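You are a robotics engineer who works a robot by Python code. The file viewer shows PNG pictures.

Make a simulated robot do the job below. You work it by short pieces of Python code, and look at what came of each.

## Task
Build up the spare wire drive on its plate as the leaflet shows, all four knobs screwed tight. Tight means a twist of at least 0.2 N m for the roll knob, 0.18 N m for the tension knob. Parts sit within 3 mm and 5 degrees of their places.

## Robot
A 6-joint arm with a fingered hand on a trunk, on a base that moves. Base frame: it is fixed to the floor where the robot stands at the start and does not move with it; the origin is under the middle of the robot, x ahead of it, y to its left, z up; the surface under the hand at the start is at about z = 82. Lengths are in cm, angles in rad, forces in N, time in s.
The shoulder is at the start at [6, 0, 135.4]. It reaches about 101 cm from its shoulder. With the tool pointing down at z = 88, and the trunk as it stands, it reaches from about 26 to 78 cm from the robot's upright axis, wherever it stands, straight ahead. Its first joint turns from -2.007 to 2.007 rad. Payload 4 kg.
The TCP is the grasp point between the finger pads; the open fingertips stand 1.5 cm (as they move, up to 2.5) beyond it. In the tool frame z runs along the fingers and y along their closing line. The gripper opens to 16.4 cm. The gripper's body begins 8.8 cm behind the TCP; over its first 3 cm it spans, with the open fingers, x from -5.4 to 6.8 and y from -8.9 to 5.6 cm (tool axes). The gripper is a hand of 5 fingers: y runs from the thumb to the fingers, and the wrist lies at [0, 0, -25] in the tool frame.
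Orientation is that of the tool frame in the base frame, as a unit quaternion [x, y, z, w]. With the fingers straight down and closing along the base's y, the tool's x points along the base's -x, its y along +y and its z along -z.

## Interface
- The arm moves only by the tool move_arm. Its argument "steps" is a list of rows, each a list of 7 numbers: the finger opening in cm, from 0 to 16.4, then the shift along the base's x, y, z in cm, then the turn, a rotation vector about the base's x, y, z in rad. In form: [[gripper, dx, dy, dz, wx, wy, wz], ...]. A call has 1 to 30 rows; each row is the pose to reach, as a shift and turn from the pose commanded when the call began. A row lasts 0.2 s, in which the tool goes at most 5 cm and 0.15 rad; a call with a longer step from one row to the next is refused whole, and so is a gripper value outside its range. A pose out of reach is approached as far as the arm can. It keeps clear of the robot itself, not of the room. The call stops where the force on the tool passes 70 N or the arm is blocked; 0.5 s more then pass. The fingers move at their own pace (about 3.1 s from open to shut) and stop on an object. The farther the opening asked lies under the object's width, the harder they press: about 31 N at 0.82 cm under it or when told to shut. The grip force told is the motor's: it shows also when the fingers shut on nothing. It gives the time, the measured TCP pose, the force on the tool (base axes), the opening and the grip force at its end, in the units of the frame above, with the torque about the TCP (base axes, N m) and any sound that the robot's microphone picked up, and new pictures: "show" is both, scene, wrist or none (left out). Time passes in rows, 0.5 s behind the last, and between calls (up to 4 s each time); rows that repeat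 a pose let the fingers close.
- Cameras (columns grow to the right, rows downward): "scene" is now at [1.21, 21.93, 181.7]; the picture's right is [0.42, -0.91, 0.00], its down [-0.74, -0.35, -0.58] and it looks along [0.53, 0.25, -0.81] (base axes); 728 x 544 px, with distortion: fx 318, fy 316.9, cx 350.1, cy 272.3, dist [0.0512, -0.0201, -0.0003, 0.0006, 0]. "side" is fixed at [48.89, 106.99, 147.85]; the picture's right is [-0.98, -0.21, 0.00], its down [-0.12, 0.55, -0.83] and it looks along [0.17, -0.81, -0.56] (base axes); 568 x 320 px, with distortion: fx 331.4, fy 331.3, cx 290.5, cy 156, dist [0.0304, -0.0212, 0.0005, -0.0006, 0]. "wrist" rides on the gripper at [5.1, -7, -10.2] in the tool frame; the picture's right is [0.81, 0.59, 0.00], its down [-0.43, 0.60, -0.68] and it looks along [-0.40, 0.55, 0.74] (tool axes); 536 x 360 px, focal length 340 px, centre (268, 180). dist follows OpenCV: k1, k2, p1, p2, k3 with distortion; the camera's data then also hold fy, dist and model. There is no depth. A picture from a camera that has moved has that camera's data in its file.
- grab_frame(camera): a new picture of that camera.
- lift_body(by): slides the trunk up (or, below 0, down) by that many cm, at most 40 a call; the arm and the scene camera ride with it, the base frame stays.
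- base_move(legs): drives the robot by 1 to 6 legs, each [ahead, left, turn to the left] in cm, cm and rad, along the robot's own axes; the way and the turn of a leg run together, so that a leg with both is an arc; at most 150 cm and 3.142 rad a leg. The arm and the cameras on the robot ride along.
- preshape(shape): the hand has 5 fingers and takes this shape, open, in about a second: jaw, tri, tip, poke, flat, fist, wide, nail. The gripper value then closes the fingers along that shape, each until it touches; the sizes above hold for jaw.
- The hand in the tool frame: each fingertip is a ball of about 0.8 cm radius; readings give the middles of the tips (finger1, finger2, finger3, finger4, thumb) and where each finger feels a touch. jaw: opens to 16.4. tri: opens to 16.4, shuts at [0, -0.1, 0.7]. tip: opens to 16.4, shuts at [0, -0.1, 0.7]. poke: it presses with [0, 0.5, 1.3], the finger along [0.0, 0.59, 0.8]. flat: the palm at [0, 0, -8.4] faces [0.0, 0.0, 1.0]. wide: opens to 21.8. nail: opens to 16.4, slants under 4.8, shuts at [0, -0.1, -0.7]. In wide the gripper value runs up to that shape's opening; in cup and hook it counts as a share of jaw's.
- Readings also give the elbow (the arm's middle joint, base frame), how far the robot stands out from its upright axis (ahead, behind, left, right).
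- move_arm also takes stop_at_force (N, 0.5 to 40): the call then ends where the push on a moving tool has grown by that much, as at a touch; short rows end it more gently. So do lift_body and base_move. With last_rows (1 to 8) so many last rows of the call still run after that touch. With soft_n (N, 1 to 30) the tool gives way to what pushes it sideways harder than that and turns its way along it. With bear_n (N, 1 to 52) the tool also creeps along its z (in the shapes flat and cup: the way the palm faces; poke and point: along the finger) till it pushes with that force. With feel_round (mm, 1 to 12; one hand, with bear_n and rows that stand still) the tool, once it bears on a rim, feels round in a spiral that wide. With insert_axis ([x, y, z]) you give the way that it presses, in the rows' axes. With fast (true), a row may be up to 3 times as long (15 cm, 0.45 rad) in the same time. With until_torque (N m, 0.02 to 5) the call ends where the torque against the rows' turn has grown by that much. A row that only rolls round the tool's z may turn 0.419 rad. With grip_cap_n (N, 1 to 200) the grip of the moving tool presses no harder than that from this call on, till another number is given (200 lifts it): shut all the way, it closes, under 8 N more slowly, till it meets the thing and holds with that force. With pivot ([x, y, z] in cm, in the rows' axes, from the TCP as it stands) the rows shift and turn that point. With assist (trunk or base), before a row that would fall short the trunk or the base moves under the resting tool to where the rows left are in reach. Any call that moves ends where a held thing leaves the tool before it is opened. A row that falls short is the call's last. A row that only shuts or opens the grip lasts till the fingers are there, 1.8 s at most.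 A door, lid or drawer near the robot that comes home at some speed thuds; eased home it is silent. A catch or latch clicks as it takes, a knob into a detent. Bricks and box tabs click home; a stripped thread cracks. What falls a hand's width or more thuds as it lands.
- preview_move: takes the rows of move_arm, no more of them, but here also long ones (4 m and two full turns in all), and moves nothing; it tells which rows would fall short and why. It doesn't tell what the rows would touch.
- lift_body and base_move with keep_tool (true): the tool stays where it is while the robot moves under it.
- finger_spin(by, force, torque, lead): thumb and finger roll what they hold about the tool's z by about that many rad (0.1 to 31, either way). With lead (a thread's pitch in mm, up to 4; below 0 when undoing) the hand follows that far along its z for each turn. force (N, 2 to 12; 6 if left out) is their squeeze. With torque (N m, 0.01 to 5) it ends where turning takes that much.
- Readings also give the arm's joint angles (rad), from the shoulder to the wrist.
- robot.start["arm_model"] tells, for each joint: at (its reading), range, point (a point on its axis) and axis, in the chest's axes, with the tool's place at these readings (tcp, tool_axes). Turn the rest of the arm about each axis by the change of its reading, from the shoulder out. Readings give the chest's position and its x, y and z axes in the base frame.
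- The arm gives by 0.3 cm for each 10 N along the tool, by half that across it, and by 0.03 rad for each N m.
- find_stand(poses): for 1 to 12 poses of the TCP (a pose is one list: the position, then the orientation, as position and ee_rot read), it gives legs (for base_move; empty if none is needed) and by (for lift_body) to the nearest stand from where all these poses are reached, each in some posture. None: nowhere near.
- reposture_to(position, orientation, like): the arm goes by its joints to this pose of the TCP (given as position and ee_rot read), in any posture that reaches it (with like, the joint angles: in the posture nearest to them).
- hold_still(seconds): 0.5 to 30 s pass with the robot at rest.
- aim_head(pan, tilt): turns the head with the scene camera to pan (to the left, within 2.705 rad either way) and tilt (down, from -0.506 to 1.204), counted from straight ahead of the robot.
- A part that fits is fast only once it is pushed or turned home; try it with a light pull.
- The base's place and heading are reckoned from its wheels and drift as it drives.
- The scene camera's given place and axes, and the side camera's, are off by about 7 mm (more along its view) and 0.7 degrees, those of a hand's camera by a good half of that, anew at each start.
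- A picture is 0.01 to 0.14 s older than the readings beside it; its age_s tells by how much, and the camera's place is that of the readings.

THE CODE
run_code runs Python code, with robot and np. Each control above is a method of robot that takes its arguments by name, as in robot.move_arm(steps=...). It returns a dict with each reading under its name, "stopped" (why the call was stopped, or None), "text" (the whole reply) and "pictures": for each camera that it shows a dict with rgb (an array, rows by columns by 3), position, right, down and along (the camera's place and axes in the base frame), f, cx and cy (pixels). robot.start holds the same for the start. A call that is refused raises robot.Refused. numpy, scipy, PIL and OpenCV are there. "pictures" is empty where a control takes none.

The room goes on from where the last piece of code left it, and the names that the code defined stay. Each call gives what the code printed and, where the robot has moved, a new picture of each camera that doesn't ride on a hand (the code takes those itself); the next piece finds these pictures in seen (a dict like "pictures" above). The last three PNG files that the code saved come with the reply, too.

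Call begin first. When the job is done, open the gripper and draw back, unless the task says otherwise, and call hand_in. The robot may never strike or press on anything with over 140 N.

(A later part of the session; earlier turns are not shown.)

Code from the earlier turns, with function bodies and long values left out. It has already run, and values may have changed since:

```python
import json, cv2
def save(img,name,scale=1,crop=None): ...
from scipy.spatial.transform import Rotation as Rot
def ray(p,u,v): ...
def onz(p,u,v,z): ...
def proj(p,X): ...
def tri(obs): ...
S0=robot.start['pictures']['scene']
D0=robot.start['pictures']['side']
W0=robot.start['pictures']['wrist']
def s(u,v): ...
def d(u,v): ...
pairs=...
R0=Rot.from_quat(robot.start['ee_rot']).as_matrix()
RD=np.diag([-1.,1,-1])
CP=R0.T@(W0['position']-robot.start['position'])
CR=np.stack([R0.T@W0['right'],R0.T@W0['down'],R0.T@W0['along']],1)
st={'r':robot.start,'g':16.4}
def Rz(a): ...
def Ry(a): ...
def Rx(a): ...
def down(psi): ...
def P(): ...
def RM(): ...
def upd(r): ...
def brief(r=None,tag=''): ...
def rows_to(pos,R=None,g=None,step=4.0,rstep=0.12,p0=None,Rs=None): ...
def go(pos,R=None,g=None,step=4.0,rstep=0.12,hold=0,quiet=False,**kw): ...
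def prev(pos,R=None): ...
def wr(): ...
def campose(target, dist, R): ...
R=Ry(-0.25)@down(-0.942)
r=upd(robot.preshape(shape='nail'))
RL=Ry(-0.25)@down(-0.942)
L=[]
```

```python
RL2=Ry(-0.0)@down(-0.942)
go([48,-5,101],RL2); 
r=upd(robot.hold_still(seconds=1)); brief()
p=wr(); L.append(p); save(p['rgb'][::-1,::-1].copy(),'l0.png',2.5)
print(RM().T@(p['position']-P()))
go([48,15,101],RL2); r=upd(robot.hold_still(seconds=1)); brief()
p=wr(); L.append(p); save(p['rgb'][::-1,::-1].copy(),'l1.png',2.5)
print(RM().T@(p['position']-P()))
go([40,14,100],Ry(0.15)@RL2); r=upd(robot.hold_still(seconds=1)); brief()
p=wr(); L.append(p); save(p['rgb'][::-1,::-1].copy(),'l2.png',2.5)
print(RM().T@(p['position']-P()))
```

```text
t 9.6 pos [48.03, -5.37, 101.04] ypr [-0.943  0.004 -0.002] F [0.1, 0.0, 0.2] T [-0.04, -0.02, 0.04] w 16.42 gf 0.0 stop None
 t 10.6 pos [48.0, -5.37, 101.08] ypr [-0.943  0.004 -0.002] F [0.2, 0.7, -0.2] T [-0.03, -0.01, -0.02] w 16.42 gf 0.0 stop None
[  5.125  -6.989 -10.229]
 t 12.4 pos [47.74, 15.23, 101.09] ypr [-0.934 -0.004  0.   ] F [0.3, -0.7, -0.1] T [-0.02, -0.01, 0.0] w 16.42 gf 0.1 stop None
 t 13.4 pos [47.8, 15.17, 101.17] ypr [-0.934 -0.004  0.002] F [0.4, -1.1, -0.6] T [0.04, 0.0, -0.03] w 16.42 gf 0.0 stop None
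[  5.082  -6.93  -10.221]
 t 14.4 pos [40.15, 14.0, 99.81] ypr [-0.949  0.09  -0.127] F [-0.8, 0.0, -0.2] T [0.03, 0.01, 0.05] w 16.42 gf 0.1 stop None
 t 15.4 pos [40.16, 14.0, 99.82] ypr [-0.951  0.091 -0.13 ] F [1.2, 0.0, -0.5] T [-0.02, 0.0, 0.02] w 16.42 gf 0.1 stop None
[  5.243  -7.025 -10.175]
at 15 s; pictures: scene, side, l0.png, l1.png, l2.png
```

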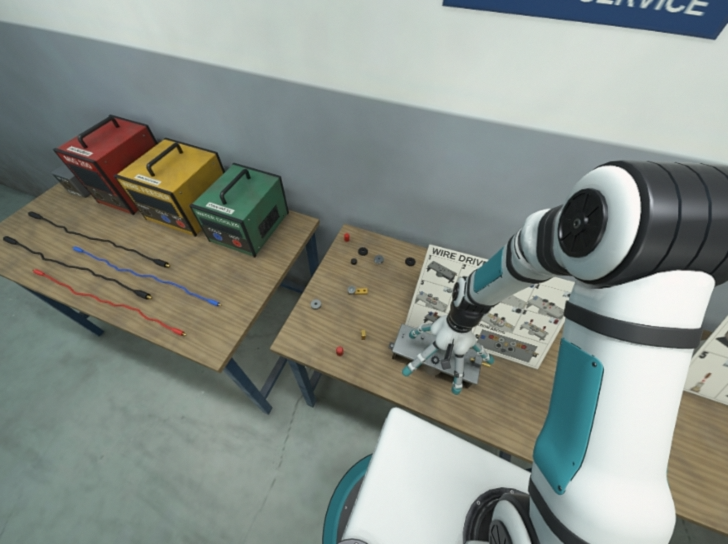

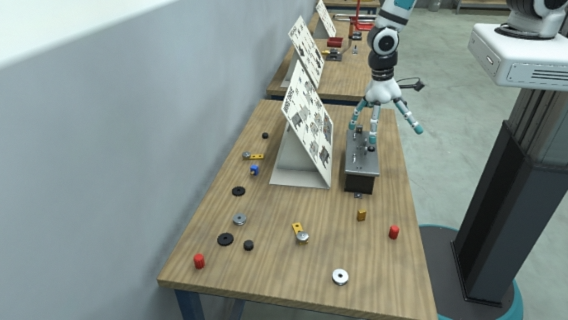

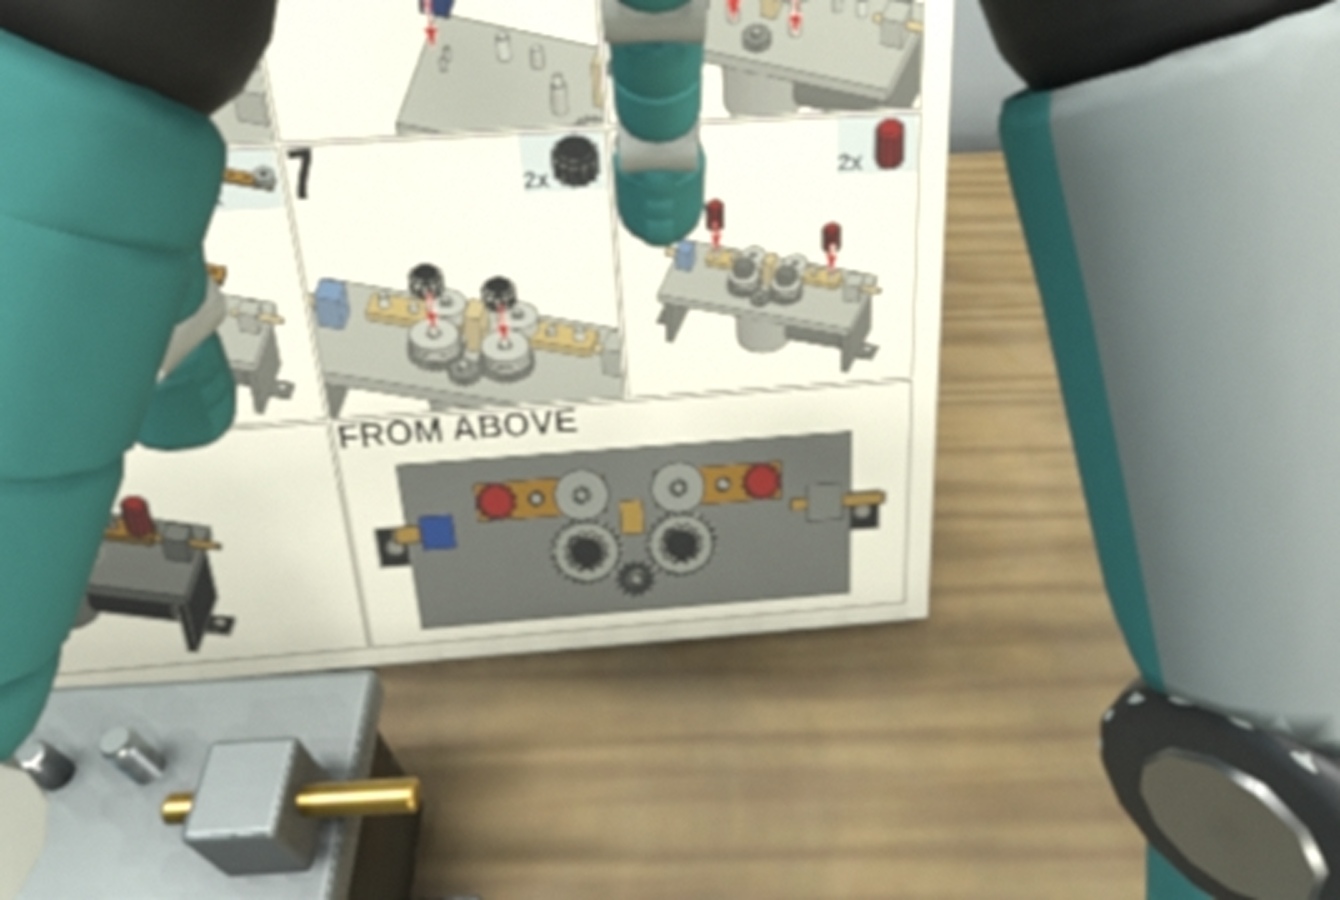

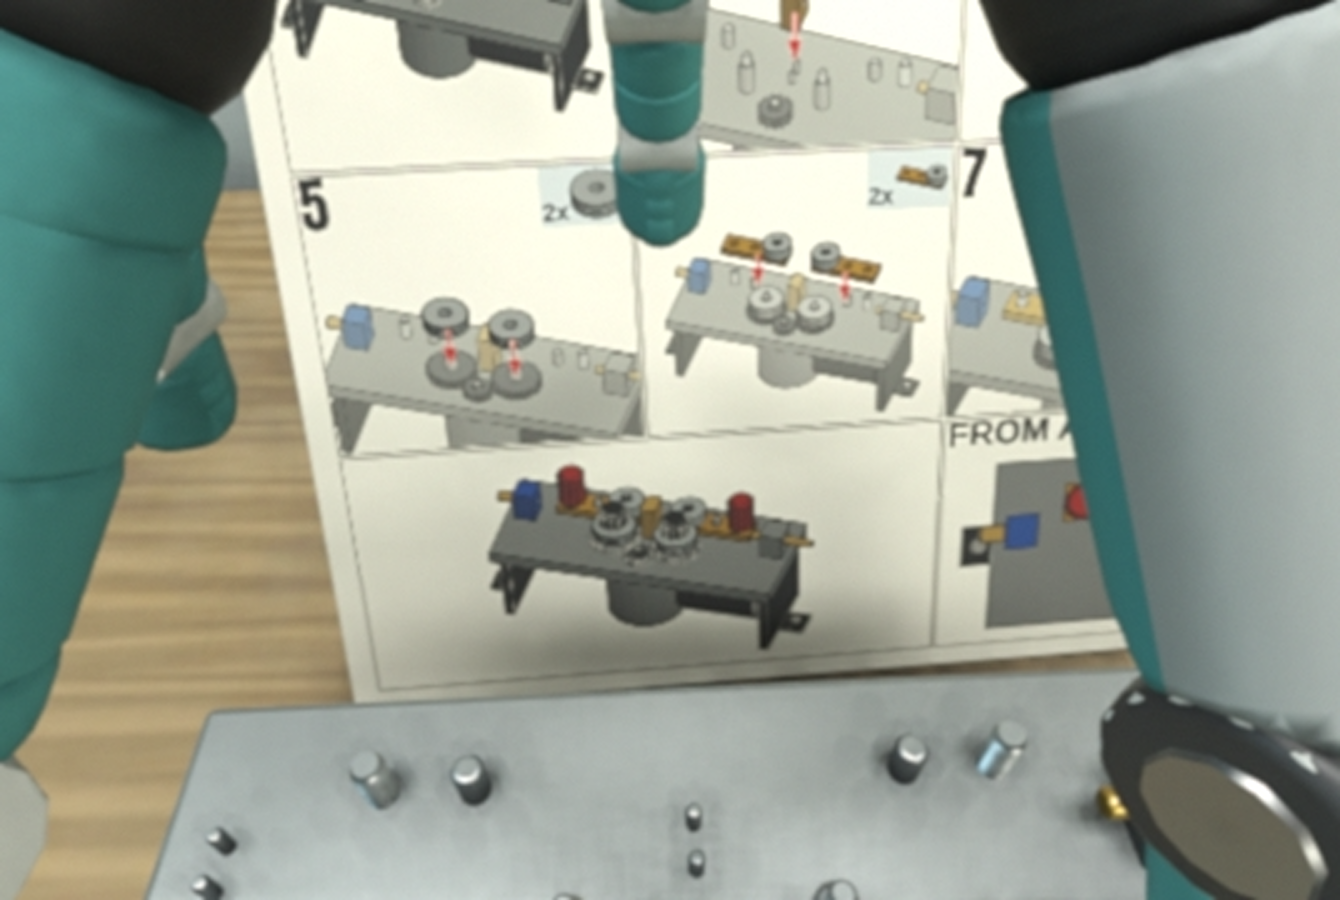

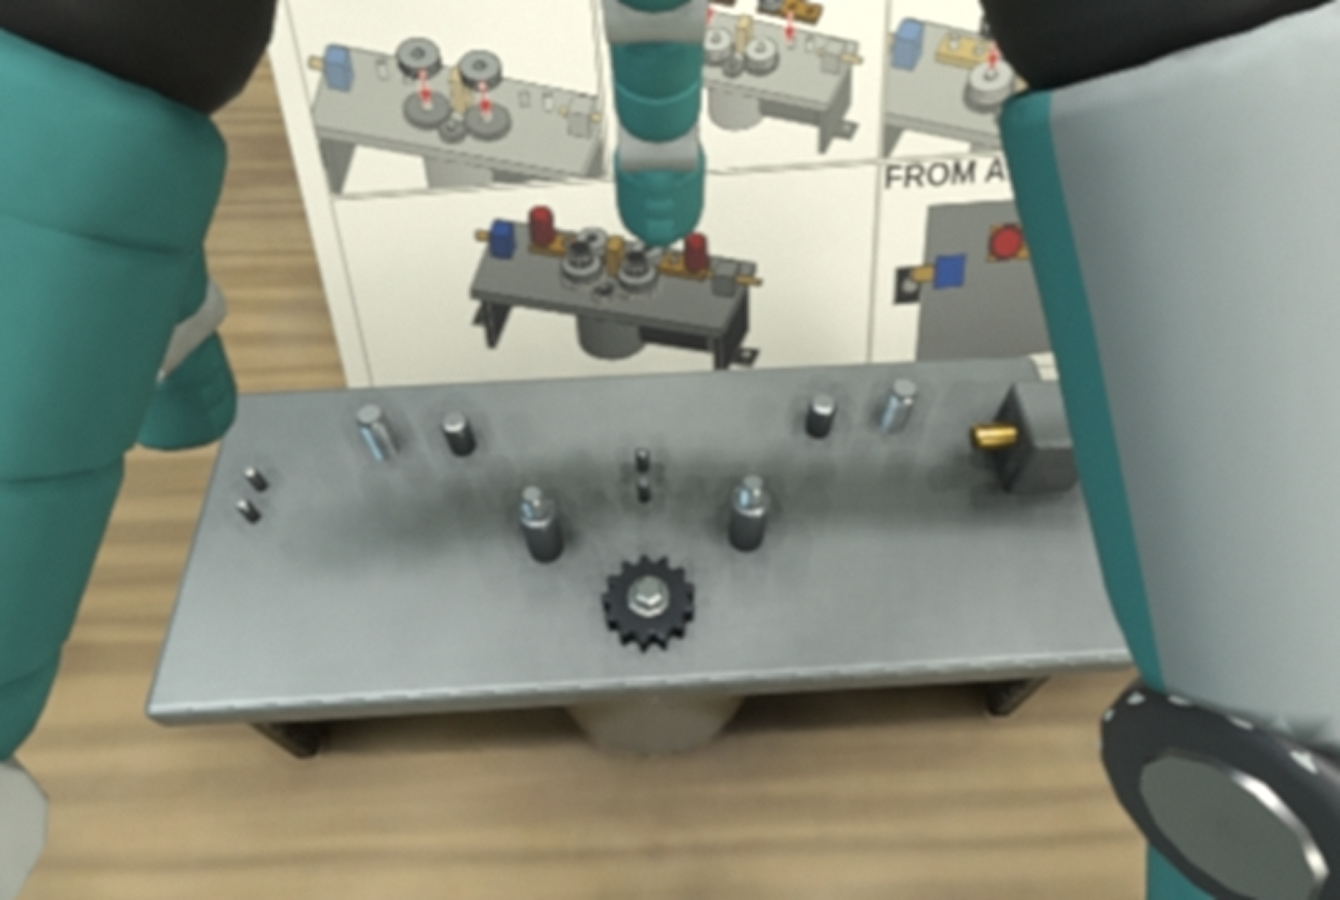

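```python
go([42,30,106],down(-0.942))
def grip(g,n=1,**kw):
    st['g']=g
    r=upd(robot.move_arm(steps=[[float(g),0,0,0,0,0,0]]*n,**kw)); return r
ims=[]
for sh in ['nail','tip','tri']:
    upd(robot.preshape(shape=sh))
    for g in [8,5,4,3,2,1,0]:
        r=grip(g,2); print(sh,g,r['width'],r['gripper_force'],r['fingertips'])
        if g in (4,2,0) : ims.append(wr()['rgb'][::-1,::-1])
save(np.vstack([np.hstack(ims[i*3:i*3+3]) for i in range(3)]),'a.png')
print(r['text'])
```

```text
t 16.9 pos [41.91, 30.08, 106.02] ypr [-0.947 -0.005  0.007] F [-0.2, 0.2, 0.1] T [0.01, -0.04, 0.02] w 16.42 gf 0.0 stop None
nail 8 7.96 0.1 [[11.36, -3.61, -1.16], [2.84, 3.9, 0.72], [-2.84, 3.83, 0.53], [-11.32, -3.75, -1.05], [0.05, -4.76, 0.65]]
nail 5 4.98 0.1 [[11.25, -3.73, -0.97], [2.0, 2.59, -0.61], [-1.91, 2.61, -0.72], [-10.97, -3.56, -0.89], [0.02, -3.26, -0.59]]
nail 4 3.89 0.1 [[11.23, -3.78, -1.14], [1.6, 2.21, -0.65], [-1.55, 2.2, -0.71], [-11.2, -3.6, -1.04], [0.0, -2.74, -0.73]]
nail 3 2.91 0.1 [[11.23, -3.78, -1.14], [1.32, 1.81, -0.9], [-1.25, 1.82, -0.79], [-10.85, -3.5, -0.67], [0.01, -2.13, -0.69]]
nail 2 1.95 0.0 [[11.0, -3.62, -0.93], [0.94, 1.31, -1.01], [-0.92, 1.28, -0.94], [-11.02, -3.61, -0.77], [-0.04, -1.44, -1.03]]
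nail 1 1.03 0.0 [[10.79, -3.48, -0.81], [0.77, 1.05, -0.72], [-0.69, 1.01, -0.65], [-11.22, -3.62, -1.04], [-0.02, -1.29, -0.81]]
nail 0 0.0 31.0 [[10.45, -3.35, -0.24], [0.62, 0.3, -0.7], [-0.44, 0.38, -0.62], [-10.54, -3.39, -0.39], [-0.12, -0.59, -0.82]]
tip 8 7.86 0.0 [[11.26, -3.68, -1.02], [2.87, 3.8, 0.73], [-2.8, 3.75, 0.69], [-10.89, -3.63, -0.77], [-0.01, -4.83, 0.65]]
tip 5 4.9 0.0 [[11.03, -3.64, -0.76], [2.0, 2.62, 0.67], [-1.85, 2.71, 0.61], [-11.17, -3.64, -1.01], [0.04, -3.33, 0.69]]
tip 4 3.99 0.1 [[11.03, -3.64, -0.76], [1.61, 2.1, 0.67], [-1.57, 2.13, 0.58], [-11.13, -3.5, -0.91], [0.0, -2.59, 0.55]]
tip 3 2.94 0.1 [[11.09, -3.57, -0.88], [1.31, 1.83, 0.57], [-1.38, 1.83, 0.57], [-10.69, -3.56, -0.62], [0.0, -2.34, 0.75]]
tip 2 2.0 0.0 [[10.95, -3.6, -0.78], [1.02, 1.47, 0.58], [-0.93, 1.41, 0.67], [-11.15, -3.62, -0.94], [-0.03, -1.69, 0.62]]
tip 1 1.11 0.1 [[10.95, -3.6, -0.78], [0.72, 0.8, 0.5], [-0.79, 0.9, 0.45], [-10.96, -3.49, -0.66], [-0.02, -0.81, 0.49]]
tip 0 0.0 30.9 [[10.7, -3.51, -0.57], [0.63, 0.52, 0.79], [-0.6, 0.53, 0.77], [-10.58, -3.49, -0.5], [0.01, -0.08, 0.39]]
tri 8 7.96 0.2 [[11.23, -3.73, -1.04], [2.86, 3.82, 0.68], [-2.84, 3.88, 0.61], [-11.11, -3.61, -0.97], [-0.02, -4.79, 0.71]]
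tri 5 4.92 0.1 [[11.23, -3.73, -1.04], [1.89, 2.59, 0.68], [-1.89, 2.61, 0.59], [-11.19, -3.61, -1.03], [-0.06, -3.17, 0.77]]
tri 4 3.98 0.0 [[11.2, -3.62, -1.08], [1.56, 2.19, 0.69], [-1.67, 2.19, 0.62], [-11.3, -3.59, -1.14], [0.07, -2.82, 0.71]]
tri 3 3.14 0.0 [[11.05, -3.7, -0.89], [1.4, 1.86, 0.6], [-1.3, 1.94, 0.64], [-11.17, -3.68, -1.08], [-0.04, -2.3, 0.63]]
tri 2 2.03 0.0 [[11.05, -3.7, -0.89], [1.04, 1.37, 0.58], [-1.17, 1.44, 0.55], [-10.96, -3.63, -0.88], [0.07, -1.86, 0.74]]
tri 1 1.01 0.1 [[11.33, -3.65, -1.13], [0.85, 1.05, 0.71], [-0.8, 1.01, 0.57], [-11.23, -3.66, -0.96], [-0.06, -1.41, 0.74]]
tri 0 0.0 31.0 [[10.52, -3.36, -0.4], [0.51, 0.26, 1.06], [-0.58, 0.5, 0.79], [-10.43, -3.38, -0.39], [0.0, -0.26, 0.51]]
time_s: 51.1
position: [41.9, 30.09, 105.99]
ee_rot: [0.455, 0.891, 0.003, 0.003]
force: [0.0, 0.1, -0.4]
mean force: [-0.19, -0.09, -0.09]
wrist_torque: [-0.01, -0.01, -0.01]
width: 0.0
gripper_force: 31.0
shape: tri
fingertips: [[10.52, -3.36, -0.4], [0.51, 0.26, 1.06], [-0.58, 0.5, 0.79], [-10.43, -3.38, -0.39], [0.0, -0.26, 0.51]]
joint angles: [-0.695, 0.548, 0.0, 2.039, -0.003, 0.546, 0.075]
elbow: [22.69, 13.94, 163.5]
joints allow a turn about the tool's z of: [2.967, -2.967]
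trunk travel left (down, up): [-88.2, 10.8]
robot x, y, heading: [-0.07, 0.3, -0.003]
stands out: [47.9, 30.8, 37.8, 30.8]
chest position: [0.16, 0.39, 135.42]
chest axes: [[1.0, 0.0, -0.0011], [0.0, 1.0, -0.0021], [0.0011, 0.0021, 1.0]]
head pan, tilt: [0.44, 0.949]
at 51 s; pictures: scene, side, a.png
```

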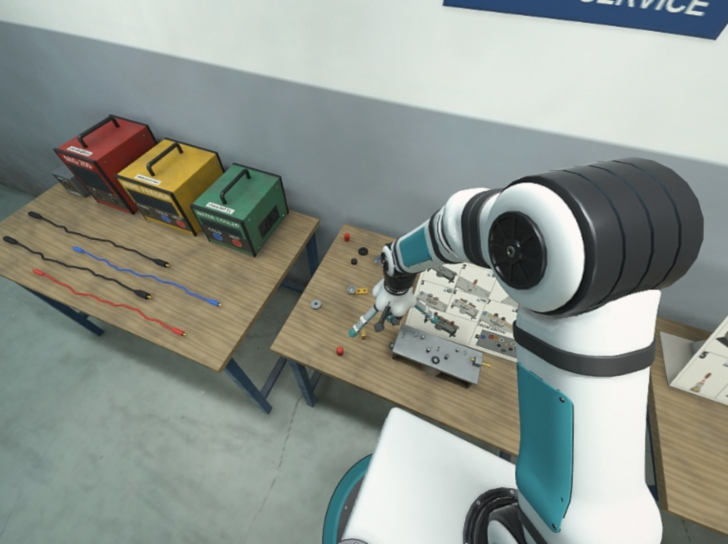

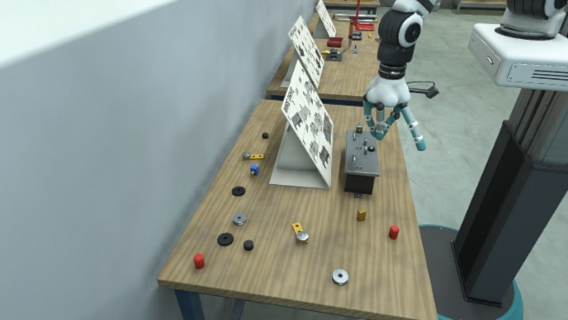

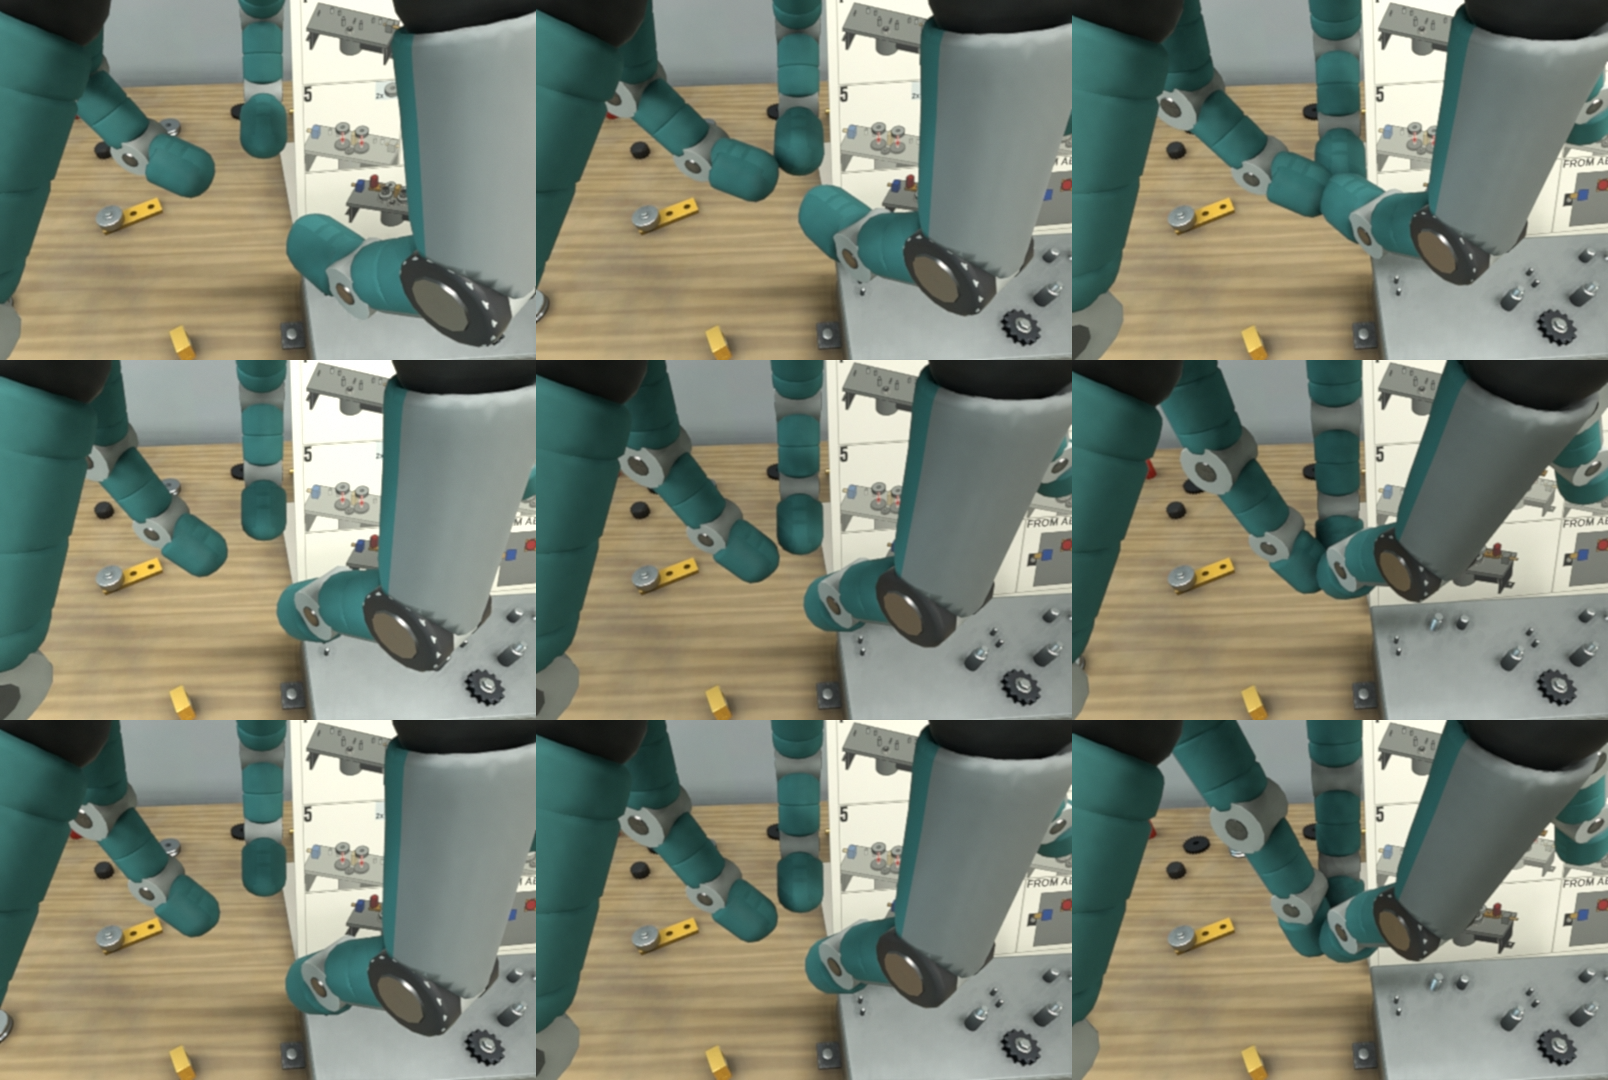

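```python
upd(robot.preshape(shape='tip')); grip(16.4,2)
CP=np.array([5.1,-7.0,-10.2])
def settle(t=0.6): return upd(robot.hold_still(seconds=t))
V=[]
def view(target,dist,R,lst=None):
    pos=campose(target,dist,R)
    go(pos,R,quiet=True); settle(); p=wr(); p['r']=st['r']
    if lst is not None: lst.append(p)
    print('view',P(),'cam in tool',RM().T@(p['position']-P()),Rot.from_matrix((RM()@CR).T@np.stack([p['right'],p['down'],p['along']],1)).as_rotvec()*1000,st['r']['force'])
    return p
T=np.array([45.5,13.6,89.5])
for psi in [-2.51,-1.73,-0.94,-0.15,0.63]:
    view(T,24.5,down(psi),V)
view(T,25,Ry(0.45)@down(-0.94),V)
def flip(p): return np.ascontiguousarray(p['rgb'][::-1,::-1])
save(np.vstack([np.hstack([flip(p) for p in V[i*3:i*3+3]]) for i in range(2)]),'a.png')
```

```text
view [45.51 21.41 97.31] cam in tool [  5.231  -7.02  -10.152] [ 0.009 -1.093  1.711] [0.8, 0.4, -0.2]
view [39.84 19.27 97.41] cam in tool [  5.16   -6.877 -10.228] [1.224 3.35  2.058] [-0.3, 0.5, -0.4]
view [37.52 13.46 97.14] cam in tool [  5.241  -6.915 -10.334] [0.526 0.156 1.669] [-0.4, 0.4, -0.3]
view [40.06  8.03 97.41] cam in tool [  4.985  -7.079 -10.219] [ 1.193  3.131 -1.317] [0.0, -0.5, 0.3]
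view [45.52  5.7  97.51] cam in tool [  4.995  -7.182 -10.068] [0.489 2.118 0.488] [0.4, 0.1, 0.2]
view [ 41.6   13.55 100.27] cam in tool [  5.144  -6.968 -10.2  ] [-0.084  3.931  1.283] [0.5, 0.1, -0.7]
at 70 s; pictures: scene, side, a.png
```

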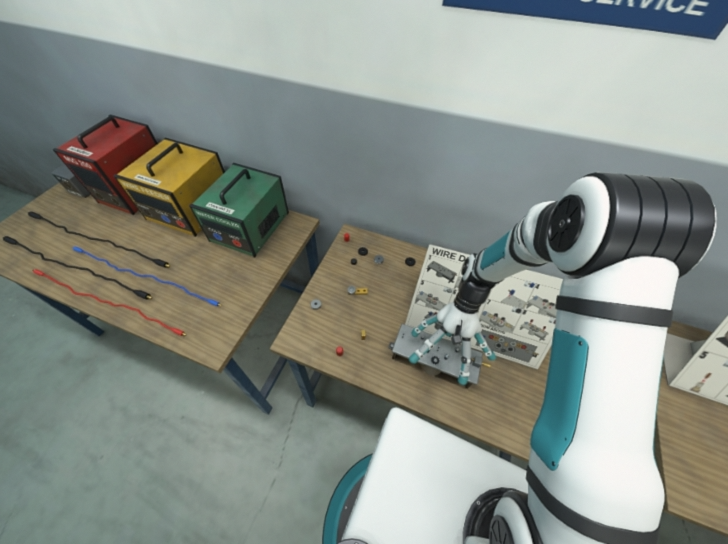

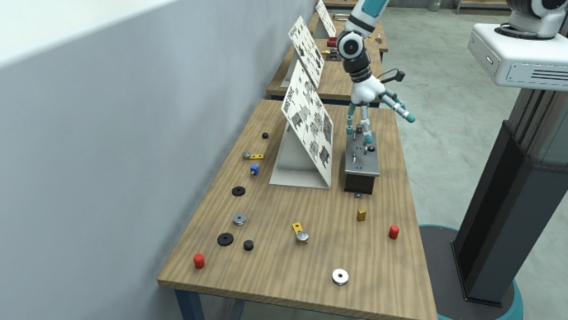

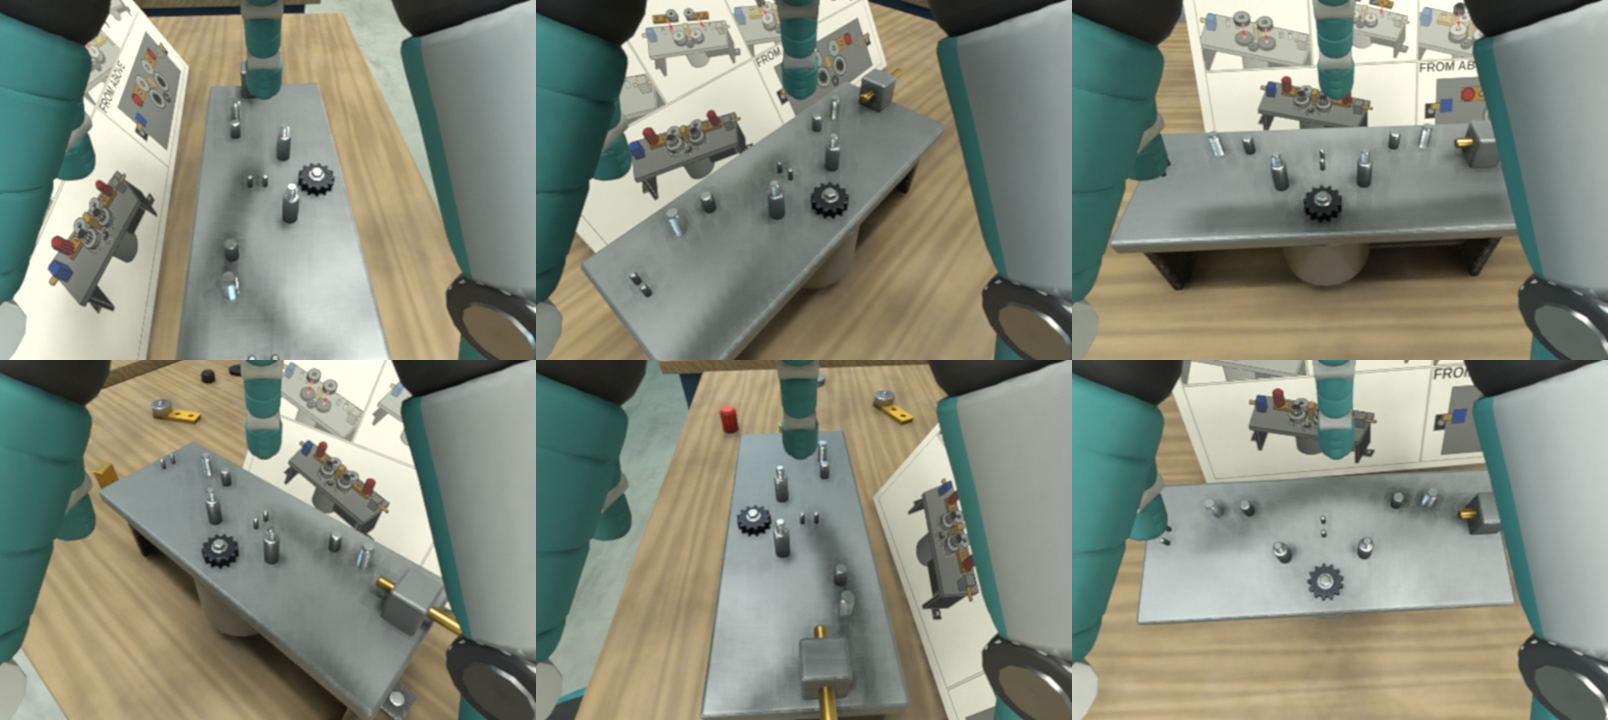

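```python
def F(p):
    q=dict(p); q['rgb']=flip(p); q['right']=-np.array(p['right']); q['down']=-np.array(p['down']); q['cx']=267.5; q['cy']=179.5; return q
FV=[F(p) for p in V]
for i,p in enumerate(FV): save(p,f'v{i}.png',3.5,(40,60,460,340))
import os; print(os.getcwd())
```

```text
/workdir/runs/start0
at 70 s; pictures: v3.png, v4.png, v5.png
```

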